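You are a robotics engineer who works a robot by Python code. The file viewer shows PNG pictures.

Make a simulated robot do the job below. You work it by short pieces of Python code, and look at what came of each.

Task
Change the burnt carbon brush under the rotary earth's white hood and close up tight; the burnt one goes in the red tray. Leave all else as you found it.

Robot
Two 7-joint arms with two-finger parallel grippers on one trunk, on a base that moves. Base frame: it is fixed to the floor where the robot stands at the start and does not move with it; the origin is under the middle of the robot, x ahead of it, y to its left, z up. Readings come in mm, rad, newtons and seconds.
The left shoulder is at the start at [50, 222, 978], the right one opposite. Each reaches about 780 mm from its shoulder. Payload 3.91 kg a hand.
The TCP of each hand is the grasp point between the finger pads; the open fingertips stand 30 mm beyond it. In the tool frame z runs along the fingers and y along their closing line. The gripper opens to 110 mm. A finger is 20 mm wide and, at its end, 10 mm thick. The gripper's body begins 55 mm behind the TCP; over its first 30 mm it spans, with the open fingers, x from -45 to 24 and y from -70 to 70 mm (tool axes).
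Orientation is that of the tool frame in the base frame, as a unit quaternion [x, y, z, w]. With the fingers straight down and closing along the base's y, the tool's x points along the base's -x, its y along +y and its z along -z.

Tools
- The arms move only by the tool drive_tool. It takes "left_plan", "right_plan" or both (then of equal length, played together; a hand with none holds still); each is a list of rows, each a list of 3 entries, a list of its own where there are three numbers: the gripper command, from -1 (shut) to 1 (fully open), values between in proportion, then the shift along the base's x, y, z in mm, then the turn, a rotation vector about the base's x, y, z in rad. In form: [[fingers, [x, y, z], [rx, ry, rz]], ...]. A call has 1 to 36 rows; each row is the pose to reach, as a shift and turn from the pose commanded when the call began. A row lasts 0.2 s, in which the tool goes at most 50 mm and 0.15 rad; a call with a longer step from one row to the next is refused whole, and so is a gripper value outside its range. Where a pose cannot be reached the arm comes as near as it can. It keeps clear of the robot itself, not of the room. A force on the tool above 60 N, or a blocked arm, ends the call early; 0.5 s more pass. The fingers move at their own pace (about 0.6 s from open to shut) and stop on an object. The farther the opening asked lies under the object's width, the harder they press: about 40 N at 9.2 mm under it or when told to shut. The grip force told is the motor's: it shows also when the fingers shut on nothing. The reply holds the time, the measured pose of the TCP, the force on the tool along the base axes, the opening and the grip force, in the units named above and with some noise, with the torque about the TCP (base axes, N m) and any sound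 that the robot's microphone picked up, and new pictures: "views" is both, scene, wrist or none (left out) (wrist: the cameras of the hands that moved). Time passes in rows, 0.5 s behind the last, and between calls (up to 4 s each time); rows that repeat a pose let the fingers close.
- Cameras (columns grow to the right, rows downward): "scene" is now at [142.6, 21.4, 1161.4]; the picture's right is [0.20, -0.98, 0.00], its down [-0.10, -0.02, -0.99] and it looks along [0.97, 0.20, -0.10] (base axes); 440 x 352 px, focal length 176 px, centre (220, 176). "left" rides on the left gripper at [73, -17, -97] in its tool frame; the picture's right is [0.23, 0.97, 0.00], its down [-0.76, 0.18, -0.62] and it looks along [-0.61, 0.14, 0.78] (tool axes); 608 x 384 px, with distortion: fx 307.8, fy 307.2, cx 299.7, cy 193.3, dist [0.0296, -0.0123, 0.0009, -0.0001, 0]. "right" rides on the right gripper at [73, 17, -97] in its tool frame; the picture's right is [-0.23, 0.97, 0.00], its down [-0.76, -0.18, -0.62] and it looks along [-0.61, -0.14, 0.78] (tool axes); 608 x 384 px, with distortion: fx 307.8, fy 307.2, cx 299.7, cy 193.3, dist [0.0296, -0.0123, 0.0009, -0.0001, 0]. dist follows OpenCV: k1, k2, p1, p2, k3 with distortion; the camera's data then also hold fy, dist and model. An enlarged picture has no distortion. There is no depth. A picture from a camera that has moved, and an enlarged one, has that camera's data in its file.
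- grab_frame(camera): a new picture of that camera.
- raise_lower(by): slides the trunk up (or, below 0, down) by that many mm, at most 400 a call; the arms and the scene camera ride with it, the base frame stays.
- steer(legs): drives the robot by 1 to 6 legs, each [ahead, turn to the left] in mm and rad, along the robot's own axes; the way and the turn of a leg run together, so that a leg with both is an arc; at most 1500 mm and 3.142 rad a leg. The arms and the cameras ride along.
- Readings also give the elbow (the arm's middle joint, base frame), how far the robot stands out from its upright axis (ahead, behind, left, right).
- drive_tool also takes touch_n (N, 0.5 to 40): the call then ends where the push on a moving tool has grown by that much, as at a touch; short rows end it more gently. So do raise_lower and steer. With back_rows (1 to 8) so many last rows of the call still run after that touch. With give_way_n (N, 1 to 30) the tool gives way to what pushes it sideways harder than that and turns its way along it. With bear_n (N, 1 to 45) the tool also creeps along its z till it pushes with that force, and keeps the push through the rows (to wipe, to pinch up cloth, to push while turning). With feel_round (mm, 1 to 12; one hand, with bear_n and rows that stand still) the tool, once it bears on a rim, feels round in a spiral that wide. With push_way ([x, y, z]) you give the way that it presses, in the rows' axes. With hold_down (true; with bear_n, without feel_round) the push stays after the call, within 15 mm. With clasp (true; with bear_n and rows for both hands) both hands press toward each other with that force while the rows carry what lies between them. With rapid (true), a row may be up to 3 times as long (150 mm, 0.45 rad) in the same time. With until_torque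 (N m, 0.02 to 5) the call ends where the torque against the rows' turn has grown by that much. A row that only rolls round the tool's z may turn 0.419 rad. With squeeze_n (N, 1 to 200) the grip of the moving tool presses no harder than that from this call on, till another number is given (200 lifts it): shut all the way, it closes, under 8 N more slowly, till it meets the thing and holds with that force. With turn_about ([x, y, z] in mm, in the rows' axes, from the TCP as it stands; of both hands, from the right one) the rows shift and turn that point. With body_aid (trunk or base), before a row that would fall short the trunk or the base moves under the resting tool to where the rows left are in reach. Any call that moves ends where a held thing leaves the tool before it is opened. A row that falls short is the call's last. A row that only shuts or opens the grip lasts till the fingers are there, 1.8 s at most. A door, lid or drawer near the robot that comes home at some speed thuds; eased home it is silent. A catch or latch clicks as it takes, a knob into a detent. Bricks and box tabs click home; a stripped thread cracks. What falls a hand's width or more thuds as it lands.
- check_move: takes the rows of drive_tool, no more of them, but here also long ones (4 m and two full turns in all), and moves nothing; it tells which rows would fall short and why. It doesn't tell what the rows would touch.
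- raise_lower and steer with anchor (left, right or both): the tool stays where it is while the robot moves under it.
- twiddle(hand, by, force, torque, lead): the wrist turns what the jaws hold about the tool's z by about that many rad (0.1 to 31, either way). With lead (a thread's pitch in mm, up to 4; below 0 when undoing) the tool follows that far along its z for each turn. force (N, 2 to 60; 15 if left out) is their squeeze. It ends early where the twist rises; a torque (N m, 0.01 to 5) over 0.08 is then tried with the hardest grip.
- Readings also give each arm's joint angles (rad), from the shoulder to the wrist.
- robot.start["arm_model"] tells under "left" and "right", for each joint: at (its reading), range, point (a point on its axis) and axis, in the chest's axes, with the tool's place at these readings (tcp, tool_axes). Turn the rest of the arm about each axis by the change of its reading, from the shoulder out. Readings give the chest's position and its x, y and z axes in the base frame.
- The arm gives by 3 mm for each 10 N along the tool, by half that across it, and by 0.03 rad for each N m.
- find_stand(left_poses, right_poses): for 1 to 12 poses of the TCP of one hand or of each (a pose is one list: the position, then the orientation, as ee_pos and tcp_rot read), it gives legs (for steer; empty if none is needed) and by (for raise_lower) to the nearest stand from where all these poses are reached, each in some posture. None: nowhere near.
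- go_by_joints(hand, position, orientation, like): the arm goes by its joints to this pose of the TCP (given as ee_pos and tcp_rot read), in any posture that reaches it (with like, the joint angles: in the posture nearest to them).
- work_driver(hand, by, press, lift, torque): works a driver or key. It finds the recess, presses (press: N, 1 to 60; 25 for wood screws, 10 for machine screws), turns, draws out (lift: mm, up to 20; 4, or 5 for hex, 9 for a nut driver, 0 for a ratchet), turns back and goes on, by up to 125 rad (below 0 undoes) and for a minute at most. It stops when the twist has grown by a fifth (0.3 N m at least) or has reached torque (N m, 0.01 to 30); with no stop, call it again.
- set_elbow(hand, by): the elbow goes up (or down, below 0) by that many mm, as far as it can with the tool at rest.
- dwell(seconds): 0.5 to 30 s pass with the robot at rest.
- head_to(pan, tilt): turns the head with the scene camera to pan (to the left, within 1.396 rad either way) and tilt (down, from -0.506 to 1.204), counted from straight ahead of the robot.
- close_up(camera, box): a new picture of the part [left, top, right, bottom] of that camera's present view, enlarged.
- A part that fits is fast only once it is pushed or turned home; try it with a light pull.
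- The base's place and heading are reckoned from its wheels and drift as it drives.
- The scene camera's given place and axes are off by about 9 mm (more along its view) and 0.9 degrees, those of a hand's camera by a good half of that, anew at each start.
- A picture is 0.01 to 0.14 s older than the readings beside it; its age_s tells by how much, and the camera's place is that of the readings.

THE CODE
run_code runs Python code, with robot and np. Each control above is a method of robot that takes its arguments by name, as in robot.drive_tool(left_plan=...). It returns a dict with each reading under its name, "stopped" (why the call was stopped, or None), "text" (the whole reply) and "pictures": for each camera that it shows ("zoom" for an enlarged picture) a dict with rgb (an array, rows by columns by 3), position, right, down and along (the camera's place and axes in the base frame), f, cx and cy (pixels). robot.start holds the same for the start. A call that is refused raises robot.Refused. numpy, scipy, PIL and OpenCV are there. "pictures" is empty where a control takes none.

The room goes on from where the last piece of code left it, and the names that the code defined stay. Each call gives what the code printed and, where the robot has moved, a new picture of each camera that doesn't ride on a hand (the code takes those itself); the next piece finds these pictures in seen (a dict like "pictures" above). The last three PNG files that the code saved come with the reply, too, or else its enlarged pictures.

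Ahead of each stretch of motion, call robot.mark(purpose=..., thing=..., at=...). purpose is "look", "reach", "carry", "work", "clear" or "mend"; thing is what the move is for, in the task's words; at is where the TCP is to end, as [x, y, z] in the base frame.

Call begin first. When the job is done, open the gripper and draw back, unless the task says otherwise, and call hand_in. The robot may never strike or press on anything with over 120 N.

Request:
begin()

```text
The code runs in /workdir/runs/start0.
time: 0.0
left_ee_pos: [380.3, 134.3, 1107.6]
left_tcp_rot: [-0.001, 1.0, 0.0, 0.0]
left_force: [0.1, -0.8, 0.1]
left_moment: [-0.01, 0.01, 0.03]
left_opening: 109.9
left_grip_force: 0.0
left_joint angles: [2.332, 0.517, -1.56, 1.436, -0.922, 2.011, -2.066]
left_elbow: [243.3, 351.3, 1163.8]
right_ee_pos: [364.7, -171.0, 1041.7]
right_tcp_rot: [0.0, 1.0, 0.0, 0.0]
right_force: [-0.2, 0.9, 0.0]
right_moment: [0.0, 0.0, 0.0]
right_opening: 109.9
right_grip_force: 0.0
right_joint angles: [2.091, 0.716, -1.365, 1.744, -1.044, 2.011, -1.951]
right_elbow: [252.3, -403.7, 1100.6]
trunk travel left (down, up): [-220.0, 262.0]
robot x, y, heading: [3.6, -0.9, -0.001]
stands out: [426.0, 293.0, 414.0, 469.0]
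chest position: [-1.3, -0.6, 978.8]
chest axes: [[1.0, 0.0, 0.0], [0.0, 1.0, 0.0], [0.0, 0.0, 1.0]]
head pan, tilt: [0.206, 0.101]
at 0 s; pictures: scene
```

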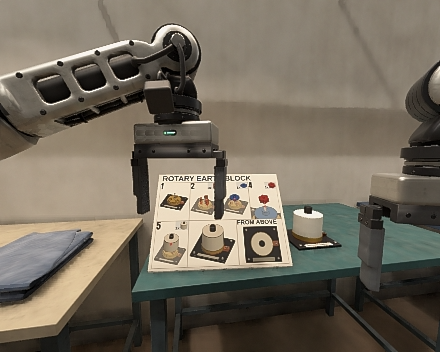

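```python
from PIL import Image
import json
print(robot.start.keys())
print(robot.start['arm_model'])
def sv(p,name):
    Image.fromarray(np.asarray(p['rgb']).astype(np.uint8)).save(name)
r=robot.close_up(camera='scene',box=[140,160,300,280])
print(r['text'])
p=r['pictures']['zoom']; print({k:v for k,v in p.items() if k!='rgb'}, p['rgb'].shape)
sv(p,'a.png')
r=robot.close_up(camera='scene',box=[270,180,380,270]); sv(r['pictures']['zoom'],'b.png')
r=robot.grab_frame(camera='right'); sv(r['pictures']['right'],'c.png')
```

```text
dict_keys(['stopped', 'text', 'time', 'left_ee_pos', 'left_tcp_rot', 'left_force', 'left_moment', 'left_opening', 'left_grip_force', 'left_joint angles', 'left_elbow', 'right_ee_pos', 'right_tcp_rot', 'right_force', 'right_moment', 'right_opening', 'right_grip_force', 'right_joint angles', 'right_elbow', 'trunk travel left (down, up)', 'robot x, y, heading', 'stands out', 'chest position', 'chest axes', 'head pan, tilt', 'pictures', 'arm_model'])
{'left': {'at': [2.33159, 0.51732, -1.56032, 1.43676, -0.92136, 2.00992, -2.06734], 'range': [[-1.15192, 2.96706], [-0.40143, 2.56563], [-2.56563, 2.56563], [0.03491, 2.51327], [-2.86234, 2.86234], [-2.00713, 2.00713], [-3.00197, 3.00197]], 'point': [[50.0, 157.8, 0.0], [50.0, 222.2, 0.0], [106.2, 266.4, 53.5], [244.3, 352.1, 185.3], [295.7, 290.9, 235.5], [380.3, 135.2, 318.8], [380.3, 135.2, 263.8]], 'axis': [[0.0, -1.0, 0.0], [-0.6895, 0.0, 0.7243], [-0.6295, -0.4946, -0.5993], [0.6933, -0.0092, -0.7206], [-0.4319, 0.7952, -0.4256], [0.8787, 0.4774, 0.0001], [-0.0004, 0.0004, 1.0]], 'slides': [False, False, False, False, False, False, False], 'tcp': [380.3, 135.1, 128.8], 'tool_axes': [[-1.0, -0.0011, -0.0004], [-0.0011, 1.0, -0.0004], [0.0004, -0.0004, -1.0]]}, 'right': {'at': [2.09108, 0.71611, -1.36485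, 1.74323, -1.04423, 2.00992, -1.9518], 'range': [[-1.15192, 2.96706], [-0.40143, 2.56563], [-2.56563, 2.56563], [0.03491, 2.51327], [-2.86234, 2.86234], [-2.00713, 2.00713], [-3.00197, 3.00197]], 'point': [[50.0, -157.8, 0.0], [50.0, -222.2, 0.0], [108.4, -280.8, 33.5], [253.9, -402.8, 121.6], [299.4, -335.8, 169.8], [365.4, -171.3, 253.1], [365.4, -171.3, 198.1]], 'axis': [[0.0, -1.0, 0.0], [0.4972, 0.0, -0.8677], [0.6546, -0.6564, 0.3751], [-0.6032, -0.1543, 0.7826], [0.3367, 0.8401, 0.4252], [-0.9282, 0.372, 0.0001], [-0.0001, 0.0001, -1.0]], 'slides': [False, False, False, False, False, False, False], 'tcp': [365.3, -171.2, 63.1], 'tool_axes': [[-1.0, 0.0002, 0.0001], [0.0002, 1.0, 0.0001], [-0.0001, 0.0001, -1.0]]}}
2.75 times; it has an f, cx and cy of its own
{'position': array([ 142.6,   21.4, 1161.4]), 'right': array([ 0.2042, -0.9789,  0.    ]), 'down': array([-0.0991, -0.0207, -0.9949]), 'along': array([ 0.9739,  0.2031, -0.1012]), 'f': 484.0, 'cx': 220.0, 'cy': 55.0, 'age_s': 0.103} (352, 440, 3)
at 0 s; pictures: a.png, b.png, c.png
```

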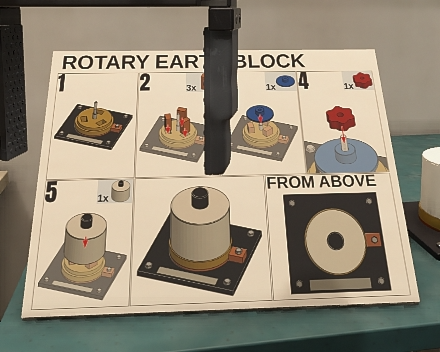

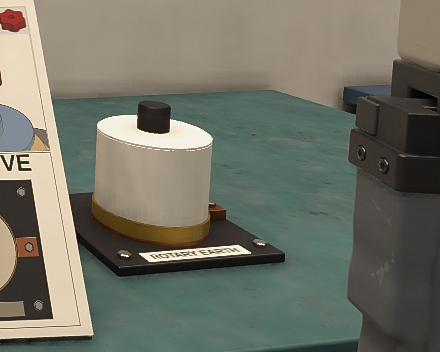

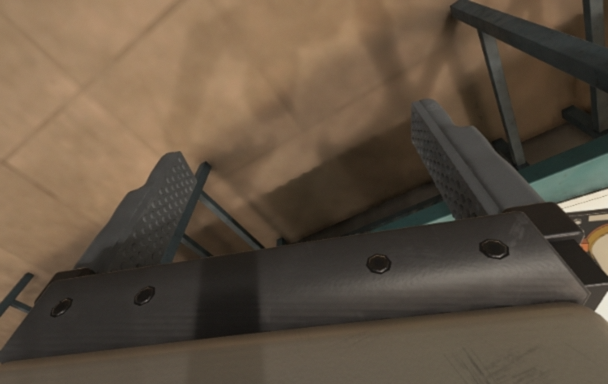

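```python
def zoom(cam,box,name=None,scale=2):
    r=robot.close_up(camera=cam,box=box); p=r['pictures']['zoom']
    if name:
        im=Image.fromarray(np.asarray(p['rgb']).astype(np.uint8))
        im=im.resize((im.width*scale,im.height*scale),Image.LANCZOS); im.save(name)
    return p
zoom('scene',[155,180,215,228],'a.png');zoom('scene',[220,178,282,228],'b.png');zoom('scene',[150,215,240,275],'c.png')
```

```text
at 0 s; pictures: a.png, b.png, c.png
```

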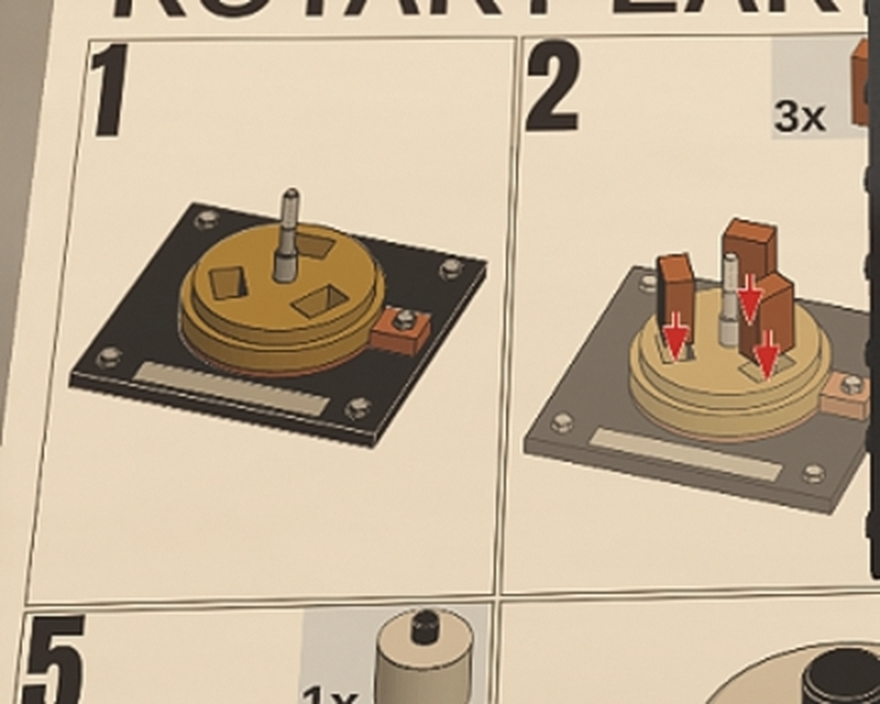

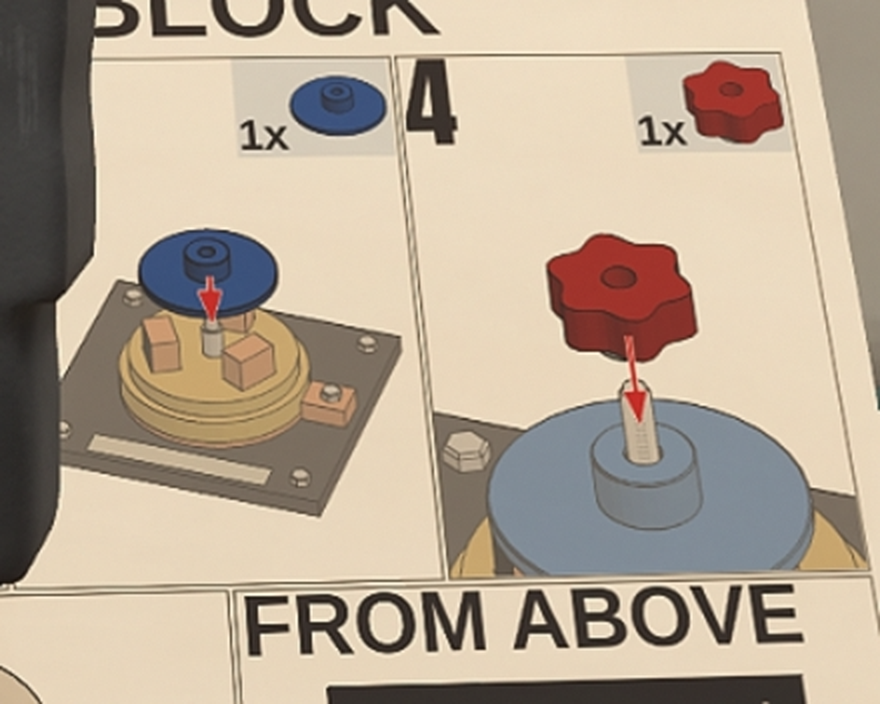

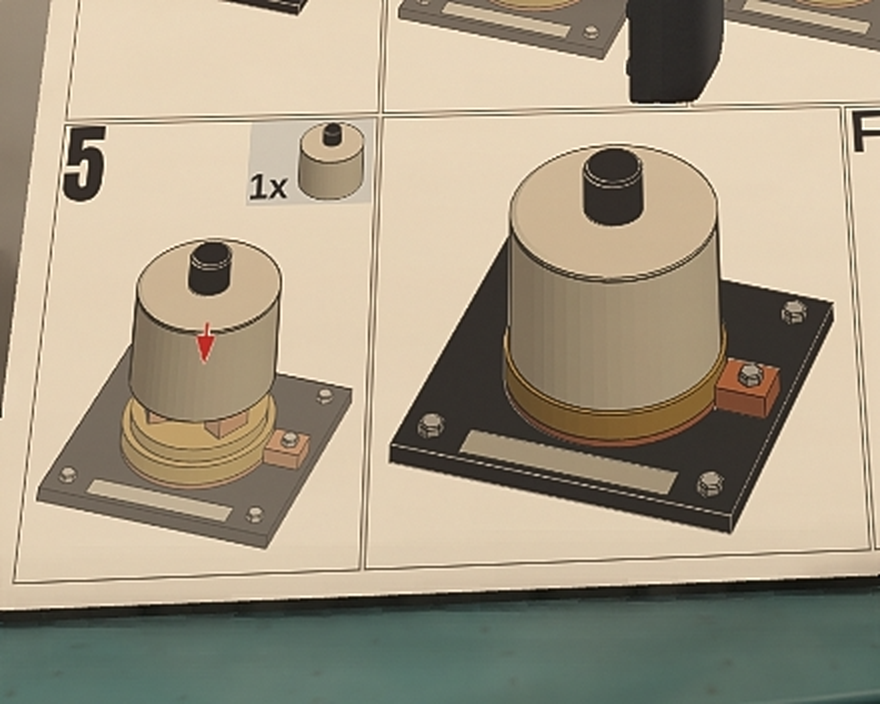

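```python
robot.mark(purpose='look',thing='rotary earth, red tray and spare brush on the table',at=[364.7,-171,1041.7])
p0=robot.start['pictures']['scene']
r=robot.head_to(pan=-0.4,tilt=0.35); print(r['text'])
p1=r['pictures']['scene']
zoom('scene',[110,88,330,264],'a.png');zoom('scene',[220,88,440,264],'b.png')
```

```text
time: 1.4
left_ee_pos: [380.3, 134.3, 1107.6]
left_tcp_rot: [-0.001, 1.0, 0.0, 0.0]
left_force: [-0.3, -0.3, -0.3]
left_moment: [0.03, -0.01, 0.03]
left_opening: 109.9
left_grip_force: 0.0
left_joint angles: [2.332, 0.517, -1.56, 1.436, -0.922, 2.011, -2.066]
left_elbow: [243.3, 351.3, 1163.8]
right_ee_pos: [364.7, -171.1, 1041.7]
right_tcp_rot: [0.0, 1.0, 0.0, 0.0]
right_force: [0.6, -0.6, -0.5]
right_moment: [-0.01, 0.02, -0.03]
right_opening: 109.9
right_grip_force: 0.0
right_joint angles: [2.091, 0.716, -1.365, 1.744, -1.044, 2.011, -1.951]
right_elbow: [252.3, -403.7, 1100.6]
trunk travel left (down, up): [-220.0, 262.0]
robot x, y, heading: [3.6, -0.9, -0.001]
stands out: [426.0, 293.0, 414.0, 469.0]
chest position: [-1.3, -0.6, 978.8]
chest axes: [[1.0, 0.0, 0.0], [0.0, 1.0, 0.0], [0.0, 0.0, 1.0]]
head pan, tilt: [-0.401, 0.351]
at 1 s; pictures: scene, a.png, b.png
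```

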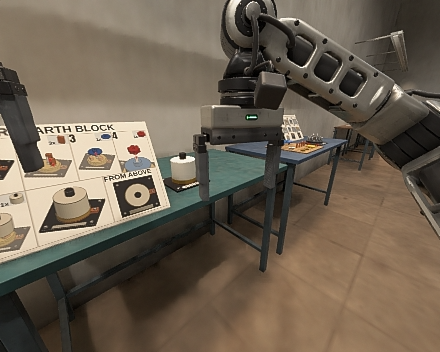

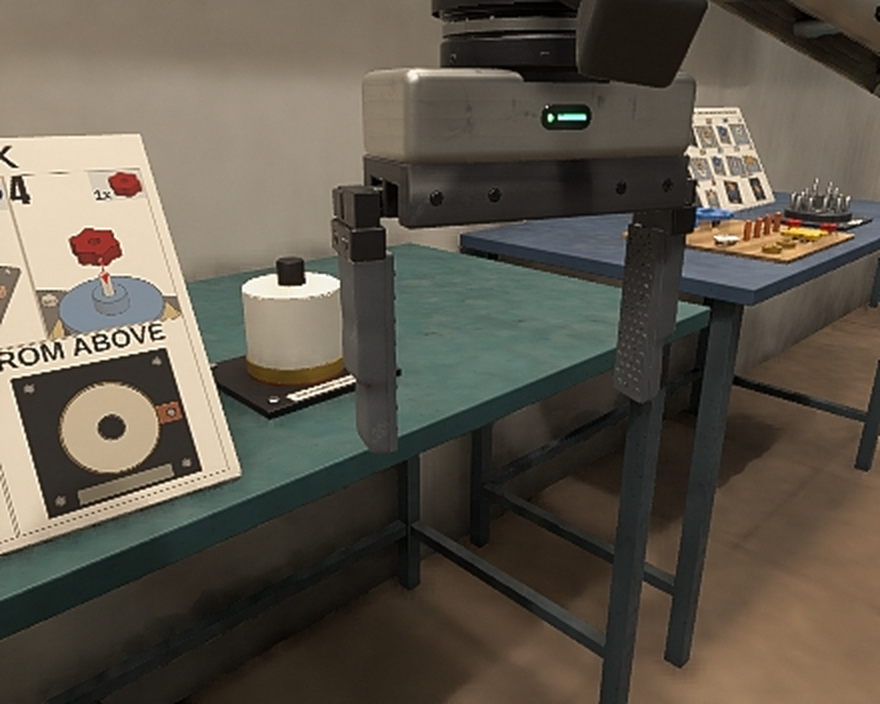

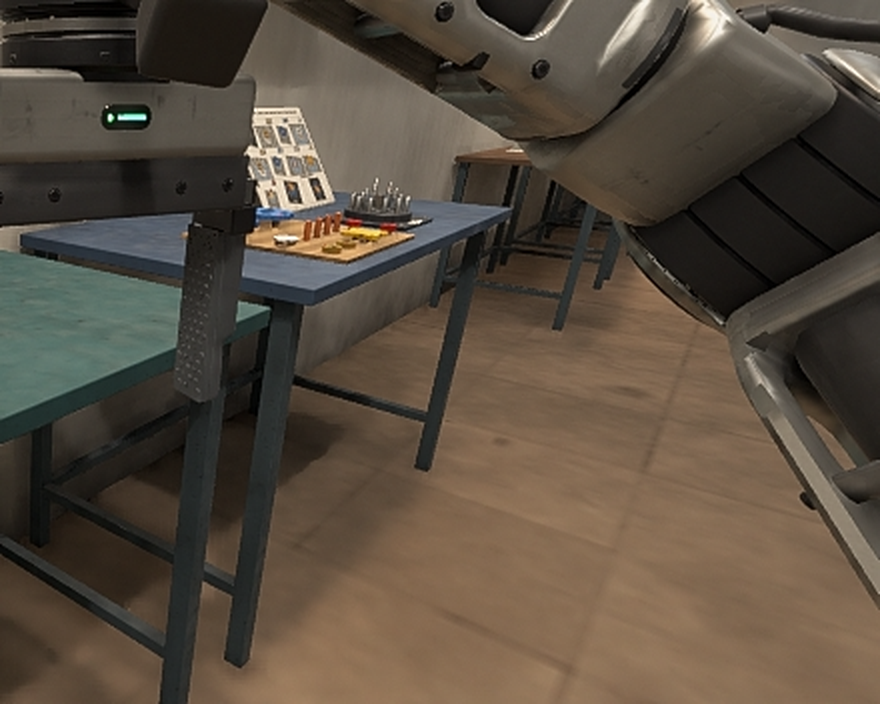

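```python
zoom('scene',[270,105,340,161],'a.png');zoom('scene',[150,135,220,200],'b.png')
r=robot.grab_frame(camera='left'); sv(r['pictures']['left'],'c.png')
print({k:v for k,v in p1.items() if k!='rgb'})
```

```text
{'position': array([ 136.8,  -41. , 1135.1]), 'right': array([-0.3901, -0.9208,  0.    ]), 'down': array([-0.3162,  0.1339, -0.9392]), 'along': array([ 0.8648, -0.3663, -0.3433]), 'f': 176.0, 'cx': 220.0, 'cy': 176.0, 'age_s': 0.1}
at 1 s; pictures: a.png, b.png, c.png
```

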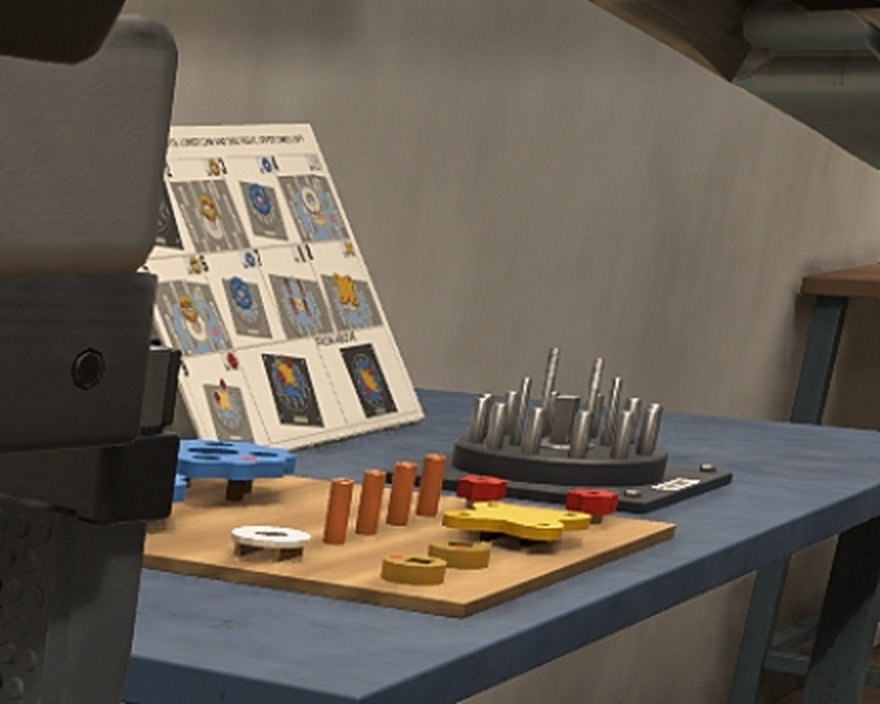

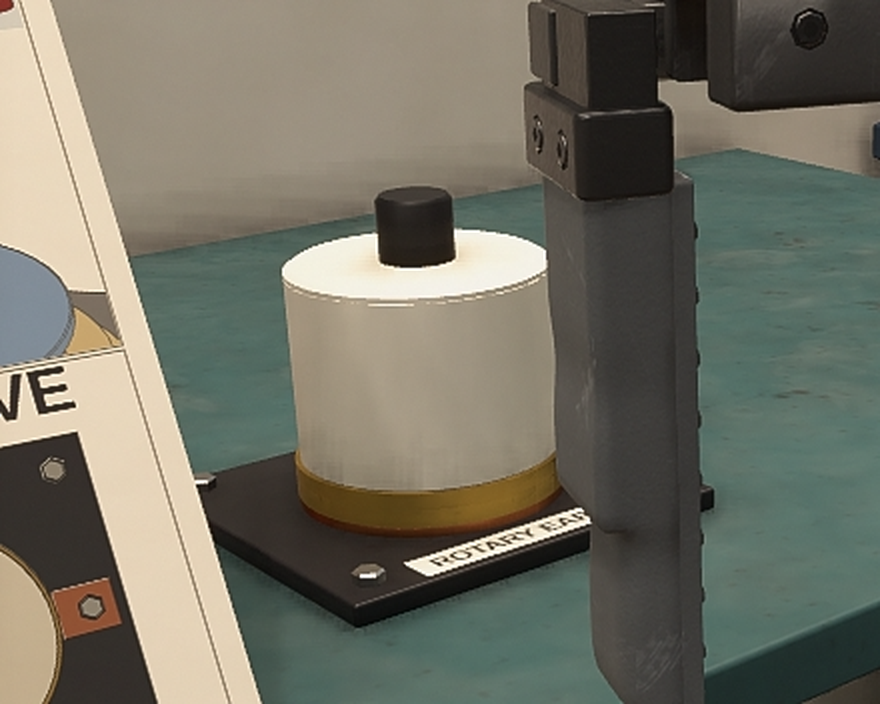

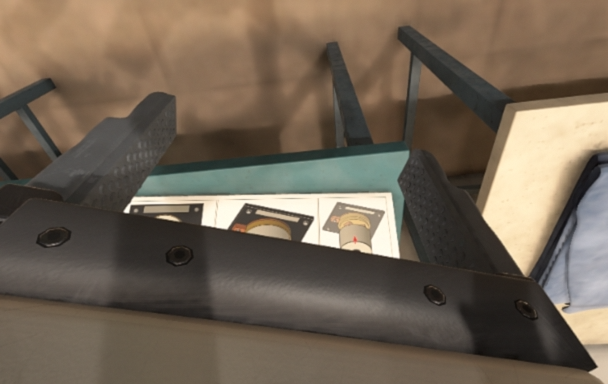

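```python
robot.mark(purpose='look',thing='red tray and spare brush',at=[364.7,-171,1041.7])
r=robot.head_to(pan=1.1,tilt=0.35)
p2=r['pictures']['scene']
im=Image.fromarray(p2['rgb']).resize((1100,880),Image.LANCZOS); im.save('a.png')
```

```text
at 3 s; pictures: scene, a.png
```

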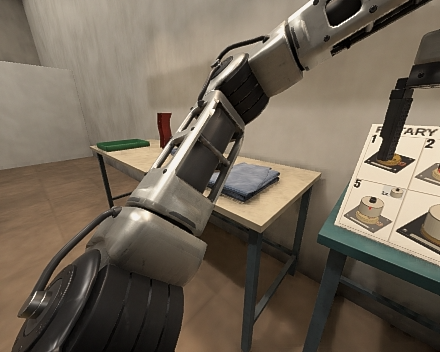

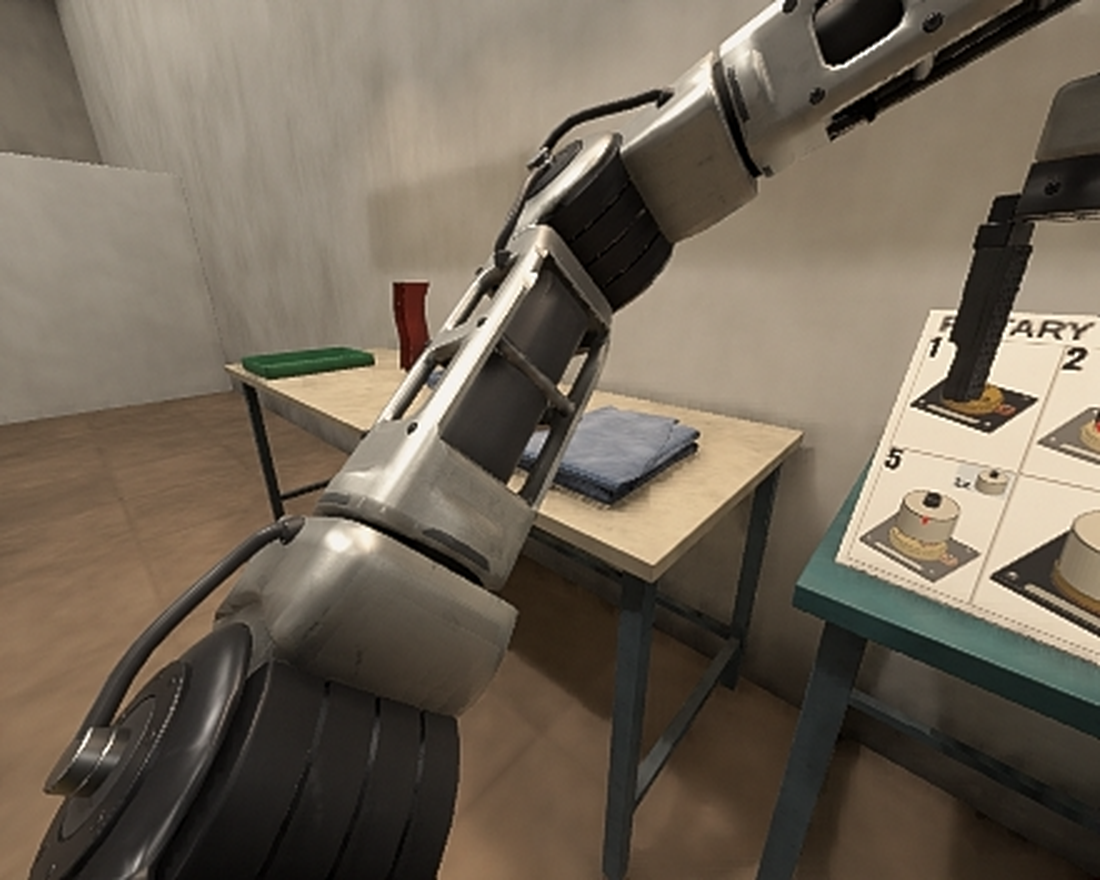

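```python
import cv2
def ray(p,u,v):
    if 'dist' in p and p.get('dist') is not None:
        K=np.array([[p['f'],0,p['cx']],[0,p.get('fy',p['f']),p['cy']],[0,0,1.]])
        x,y=cv2.undistortPoints(np.array([[[u,v]]],float),K,np.array(p['dist'],float))[0,0]
    else:
        x=(u-p['cx'])/p['f']; y=(v-p['cy'])/p['f']
    d=np.array(p['along'])+x*np.array(p['right'])+y*np.array(p['down'])
    return np.array(p['position'],float),d/np.linalg.norm(d)
def onz(p,u,v,z):
    o,d=ray(p,u,v); return o+d*(z-o[2])/d[2]
def tri(obs):
    A=np.zeros((3,3));b=np.zeros(3)
    rs=[ray(*o) for o in obs]
    for o,d in rs:
        M=np.eye(3)-np.outer(d,d);A+=M;b+=M@o
    X=np.linalg.solve(A,b)
    return X,[round(float(np.linalg.norm(np.cross(X-o,d))),1) for o,d in rs]
def proj(p,X):
    X=np.atleast_2d(X)-np.array(p['position'])
    x=X@np.array(p['right'])/(X@np.array(p['along']));y=X@np.array(p['down'])/(X@np.array(p['along']))
    if p.get('dist') is not None:
        k1,k2,q1,q2,k3=p['dist'];r2=x*x+y*y;s=1+k1*r2+k2*r2**2+k3*r2**3
        x,y=x*s+2*q1*x*y+q2*(r2+2*x*x),y*s+q1*(r2+2*y*y)+2*q2*x*y
    return np.stack([p['cx']+p['f']*x,p['cy']+p.get('fy',p['f'])*y],-1)
np.set_printoptions(precision=3,suppress=True)
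pl=robot.grab_frame(camera='left')['pictures']['left']
print({k:v for k,v in pl.items() if k!='rgb'})
print(tri([(p0,132,291),(p2,318,234.5),(pl,411,152)]))
print(tri([(p0,148,270),(p2,334,224),(pl,392,193)]))
Image.fromarray(p0['rgb']).resize((1320,1056),Image.LANCZOS).save('a.png')
Image.fromarray(p1['rgb']).resize((1320,1056),Image.LANCZOS).save('b.png')
```

```text
{'position': array([ 308. ,  116.8, 1203.6]), 'right': array([-0.227,  0.974,  0.   ]), 'down': array([0.761, 0.177, 0.624]), 'along': array([ 0.608,  0.142, -0.781]), 'f': 307.8, 'cx': 299.7, 'cy': 193.3, 'fy': 307.2, 'dist': array([ 0.03 , -0.012,  0.001, -0.   ,  0.   ]), 'model': 'radial', 'age_s': 0.085}
(array([490.033, 316.319, 834.221]), [2.9, 2.0, 1.2])
(array([556.496, 316.386, 844.75 ]), [3.3, 2.5, 1.1])
at 3 s; pictures: a.png, b.png
```

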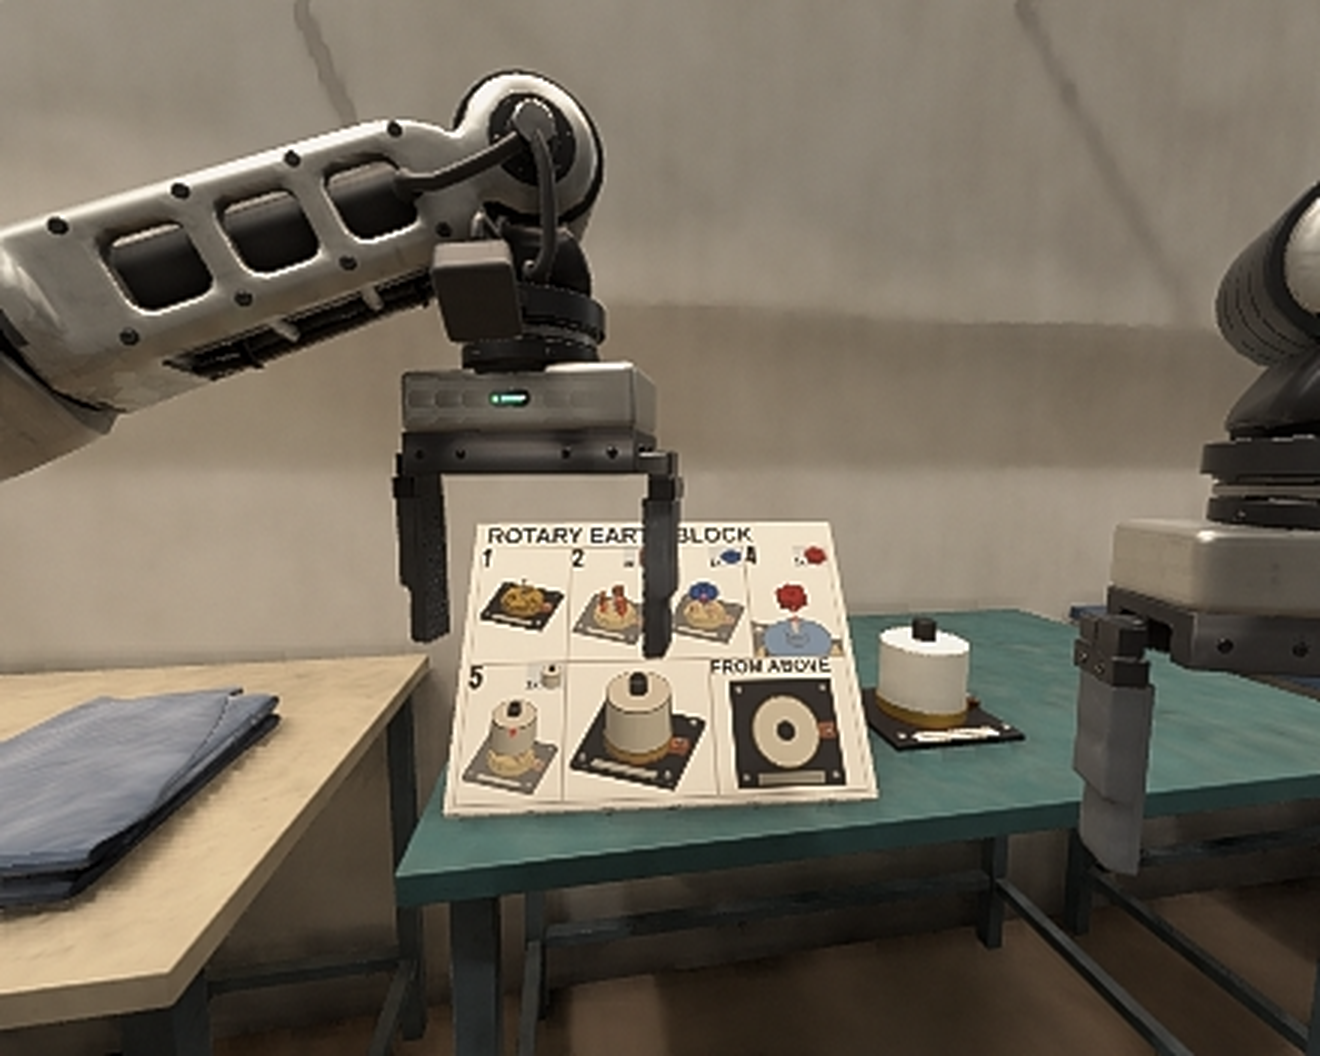

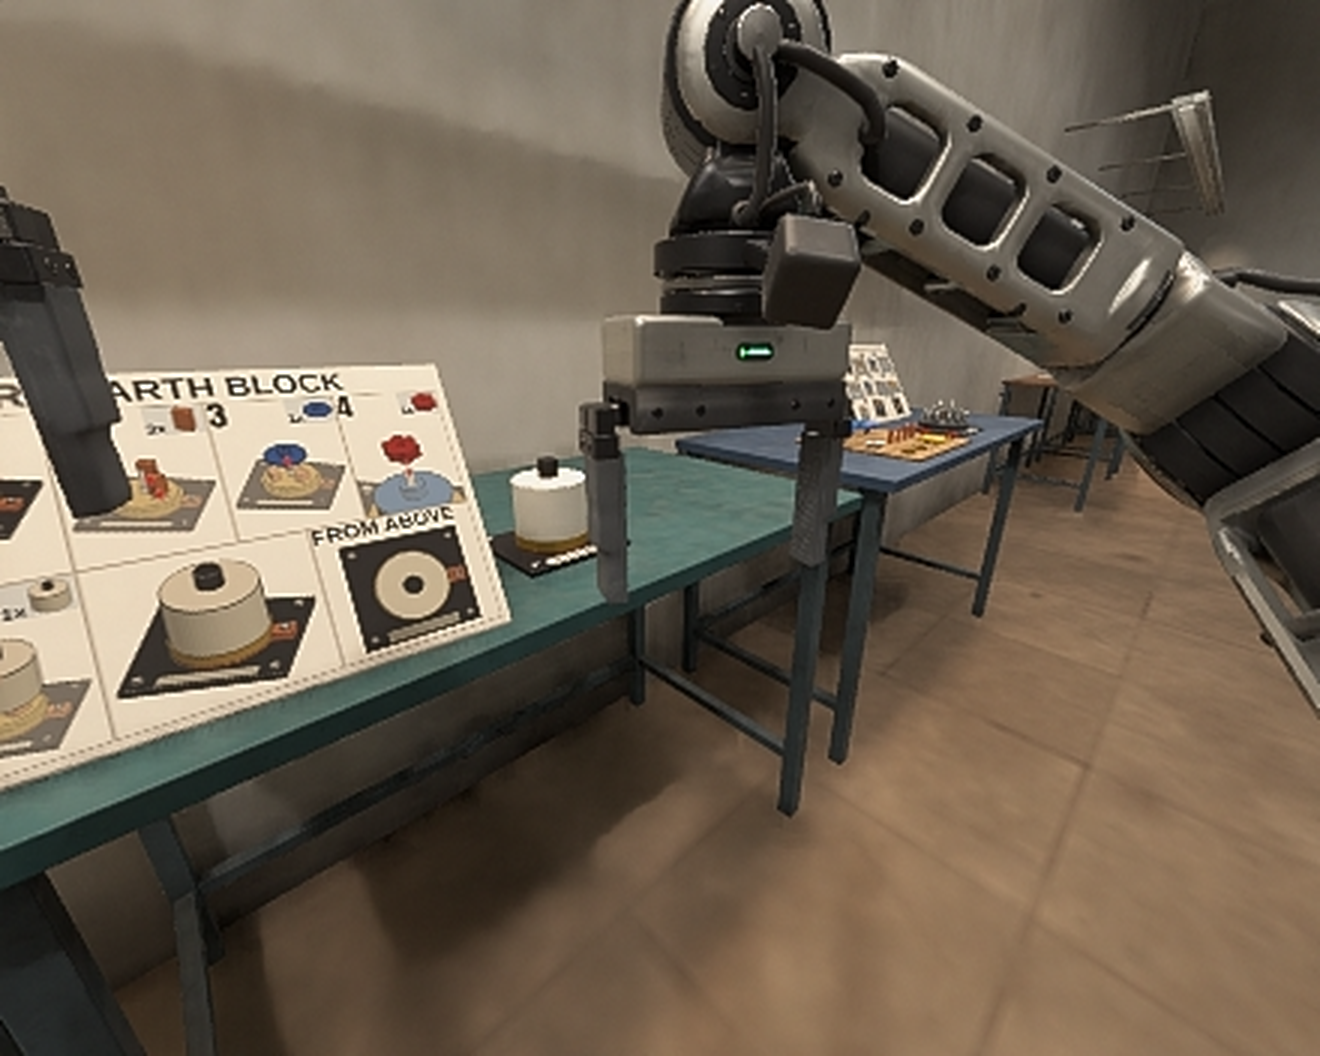

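```python
ZT=838
for n,p,u,v in [('FL',p0,397,877),('FR',p1,863,497),('BR',p1,636,448),('BR0',p0,1018,609),('front',p0,1320,772),('front',p1,640,589),('front',p1,0,853),('cardL',p0,444,814),('cardR',p0,879,798),('cardR',p1,511,622),('plateFL',p0,898,751),('plateFR',p0,1025,740),('plateFL',p1,535,577)]:
    print(n,onz(p,u/3,v/3,ZT))
print(tri([(p0,924/3,620/3),(p1,547/3,458/3)]))
print(tri([(p0,830/3,522/3),(p1,437/3,364/3)]))
print(tri([(p0,478/3,522/3),(p2,931/2.5,311/2.5)]))
```

```text
FL [486.401 309.937 838.   ]
FR [ 892.942 -791.779  838.   ]
BR [1512.114 -550.561  838.   ]
BR0 [1540.477 -569.526  838.   ]
front [ 824.812 -572.455  838.   ]
front [ 691.173 -248.764  838.   ]
front [510.121 238.596 838.   ]
cardL [565.318 320.671 838.   ]
cardR [677.002 -91.802 838.   ]
cardR [671.394 -89.079 838.   ]
plateFL [ 777.802 -131.735  838.   ]
plateFR [ 837.158 -289.886  838.   ]
plateFL [ 777.165 -134.784  838.   ]
(array([ 884.956, -182.092,  969.344]), [0.5, 0.5])
(array([ 826.29 ,  -52.339, 1102.957]), [0.7, 0.7])
(array([ 721.441,  366.846, 1102.003]), [2.0, 2.0])
at 3 s; pictures: none, as the robot has not moved
```

```python
robot.mark(purpose='look',thing='red tray and spare brush',at=[364.7,-171,1041.7])
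r=robot.head_to(pan=-1.2,tilt=0.2)
p3=r['pictures']['scene']
Image.fromarray(p3['rgb']).resize((1100,880),Image.LANCZOS).save('a.png')
zoom('scene',[150,110,250,190],'b.png')
```

```text
at 6 s; pictures: scene, a.png, b.png
```

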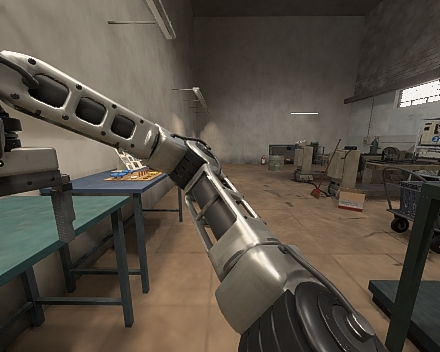

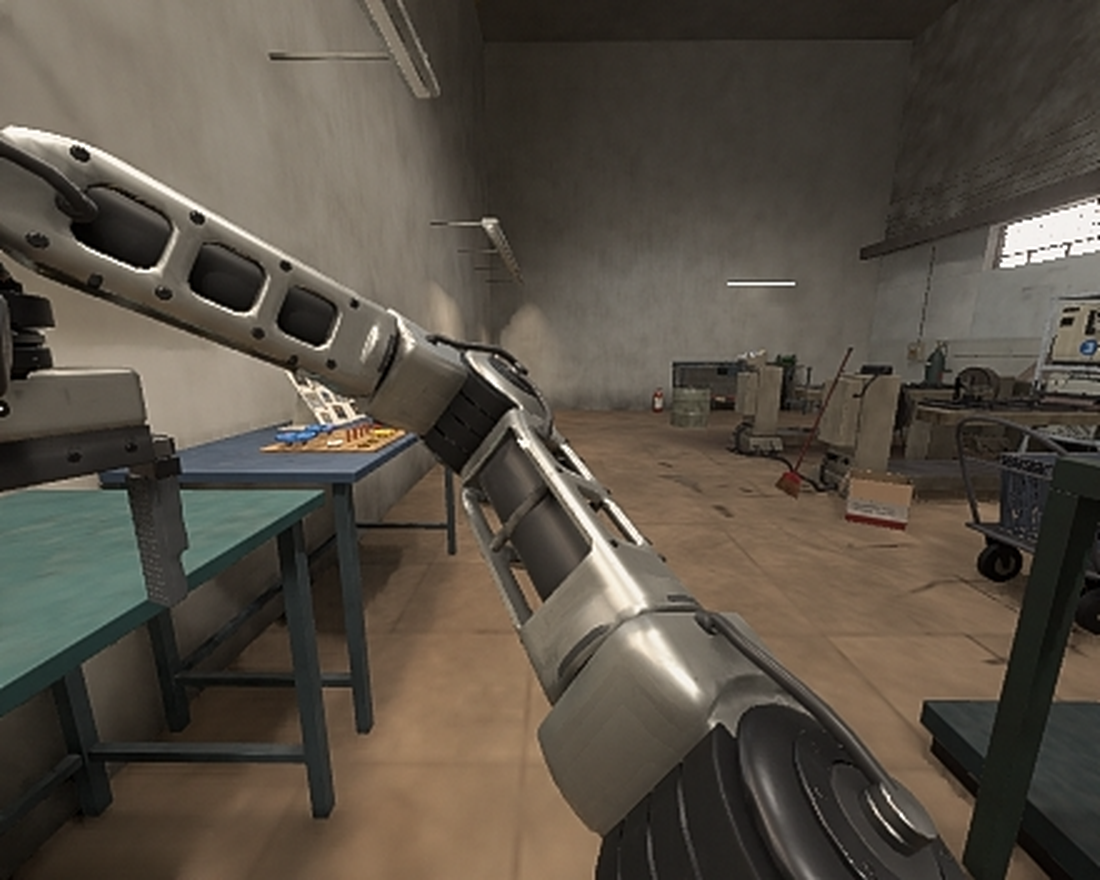

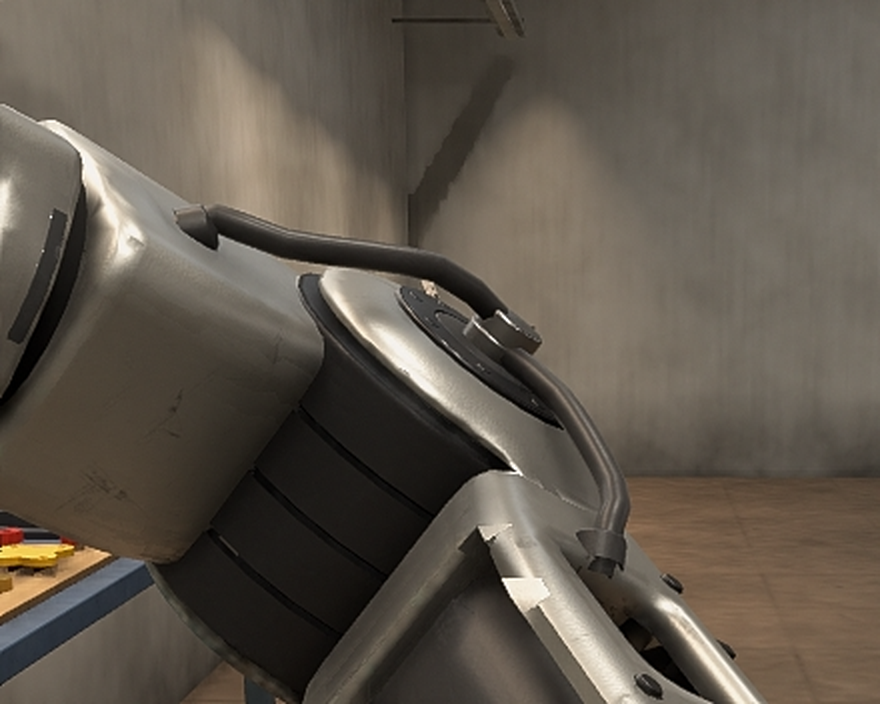

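```python
zoom('scene',[300,150,440,352],'a.png')
for z in (0,150,250): print(onz(p3,369,281,z),onz(p3,390,350,z))
```

```text
[ -621.    -1728.651     0.   ] [ -528.422 -1163.426     0.   ]
[ -529.853 -1516.207   150.   ] [ -449.34  -1024.643   150.   ]
[ -469.089 -1374.578   250.   ] [-396.619 -932.121  250.   ]
at 6 s; pictures: a.png
```

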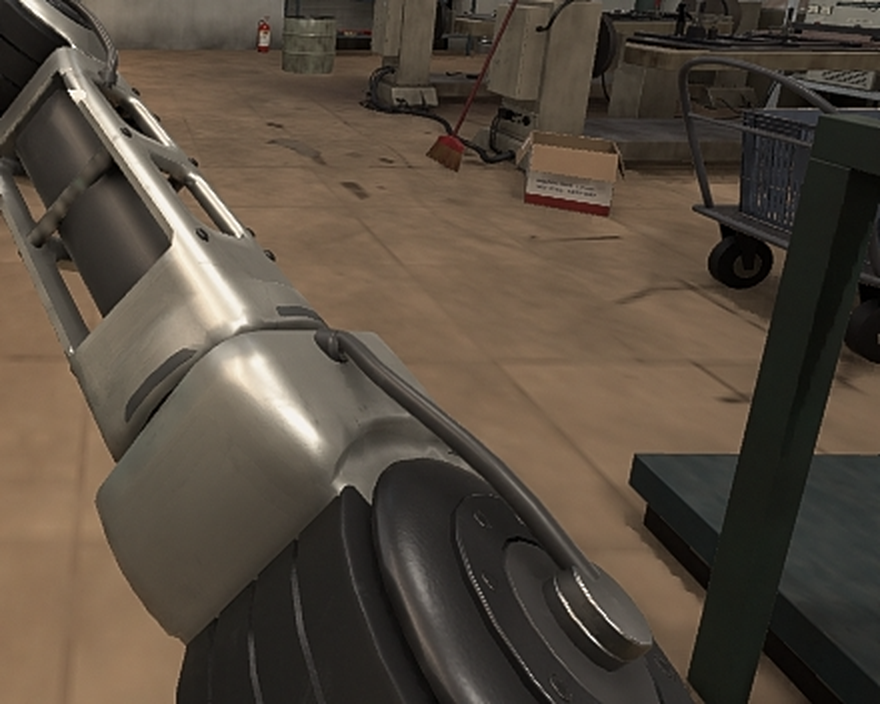

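```python
from scipy.optimize import fsolve, least_squares
from scipy.spatial.transform import Rotation as Rot
def endpose(x,y,h,legs):
    for a,t in legs:
        if abs(t)<1e-6: x+=a*np.cos(h);y+=a*np.sin(h)
        else:
            R=a/t; x+=R*(np.sin(h+t)-np.sin(h)); y+=-R*(np.cos(h+t)-np.cos(h)); h+=t
    return np.array([x,y,h])
tg=np.array([420,-325,0.354])
f=lambda q:[[0,q[0]],[q[1],0],[150,0.355-q[0]]]
q=fsolve(lambda q:(endpose(3.6,-0.9,-0.001,f(q))-tg)[:2],[-0.8,400])
legs=[[float(a),float(b)] for a,b in f(q)];print(legs)
robot.mark(purpose='reach',thing='rotary earth with the white hood',at=[822,-359,1242])
robot.head_to(pan=0.1,tilt=0.75)
r=robot.raise_lower(by=200); print(r['stopped'])
r=robot.steer(legs=legs); print(r['text'])
p4=r['pictures']['scene']
Image.fromarray(p4['rgb']).resize((1320,1056),Image.LANCZOS).save('a.png')
```

```text
[[0.0, -0.8084705778390455], [403.513449405419, 0.0], [150.0, 1.1634705778390455]]
None
time: 18.6
left_ee_pos: [726.0, -66.0, 1307.5]
left_tcp_rot: [-0.174, 0.985, 0.0, 0.001]
left_force: [0.0, 0.6, 0.3]
left_moment: [0.0, 0.01, 0.04]
left_opening: 109.9
left_grip_force: 0.1
left_joint angles: [2.328, 0.518, -1.557, 1.436, -0.923, 2.012, -2.066]
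left_elbow: [524.5, 90.8, 1362.5]
right_ee_pos: [815.7, -359.8, 1241.2]
right_tcp_rot: [-0.173, 0.985, -0.001, 0.0]
right_force: [0.2, 0.6, -0.2]
right_moment: [0.01, -0.01, 0.04]
right_opening: 109.9
right_grip_force: 0.0
right_joint angles: [2.089, 0.714, -1.361, 1.742, -1.045, 2.011, -1.95]
right_elbow: [793.2, -614.1, 1301.0]
trunk travel left (down, up): [-420.0, 62.0]
robot x, y, heading: [417.0, -322.2, 0.353]
stands out: [427.0, 293.0, 415.0, 469.0]
chest position: [414.3, -324.8, 1178.5]
chest axes: [[0.9394, 0.3428, -0.0001], [-0.3428, 0.9394, -0.0001], [0.0001, 0.0001, 1.0]]
head pan, tilt: [0.099, 0.75]
at 19 s; pictures: scene, a.png
```

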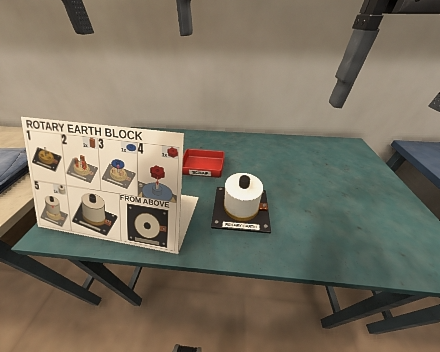

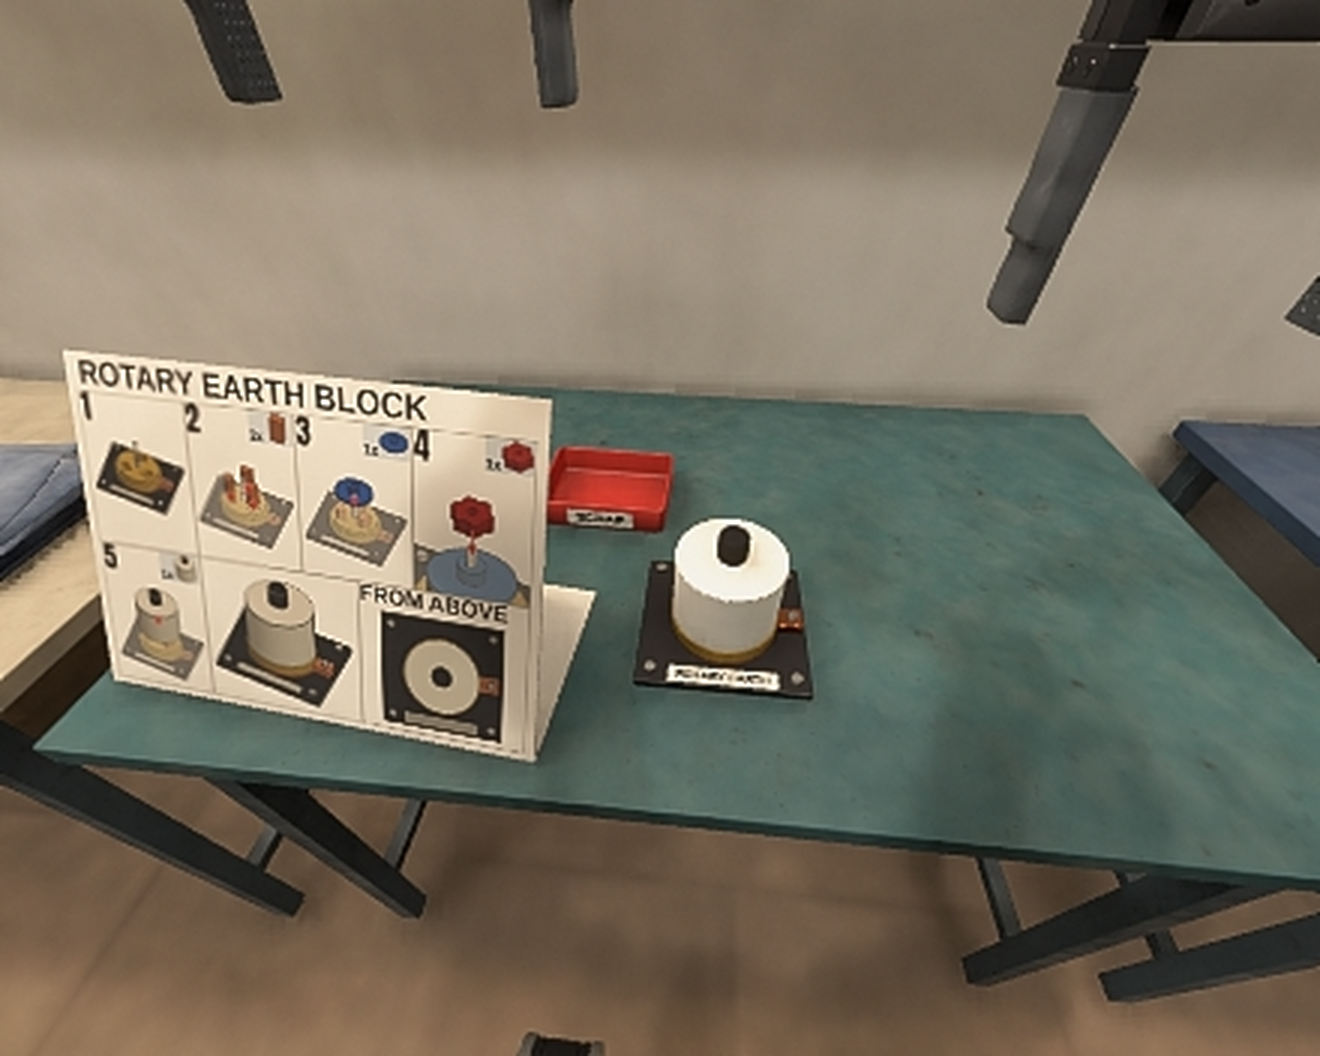

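```python
pl=robot.grab_frame(camera='left')['pictures']['left']; Image.fromarray(pl['rgb']).resize((1216,768),Image.LANCZOS).save('a.png')
pr=robot.grab_frame(camera='right')['pictures']['right']; Image.fromarray(pr['rgb']).resize((1216,768),Image.LANCZOS).save('b.png')
z4=zoom('scene',[165,140,285,236],'c.png')
```

```text
at 19 s; pictures: a.png, b.png, c.png
```

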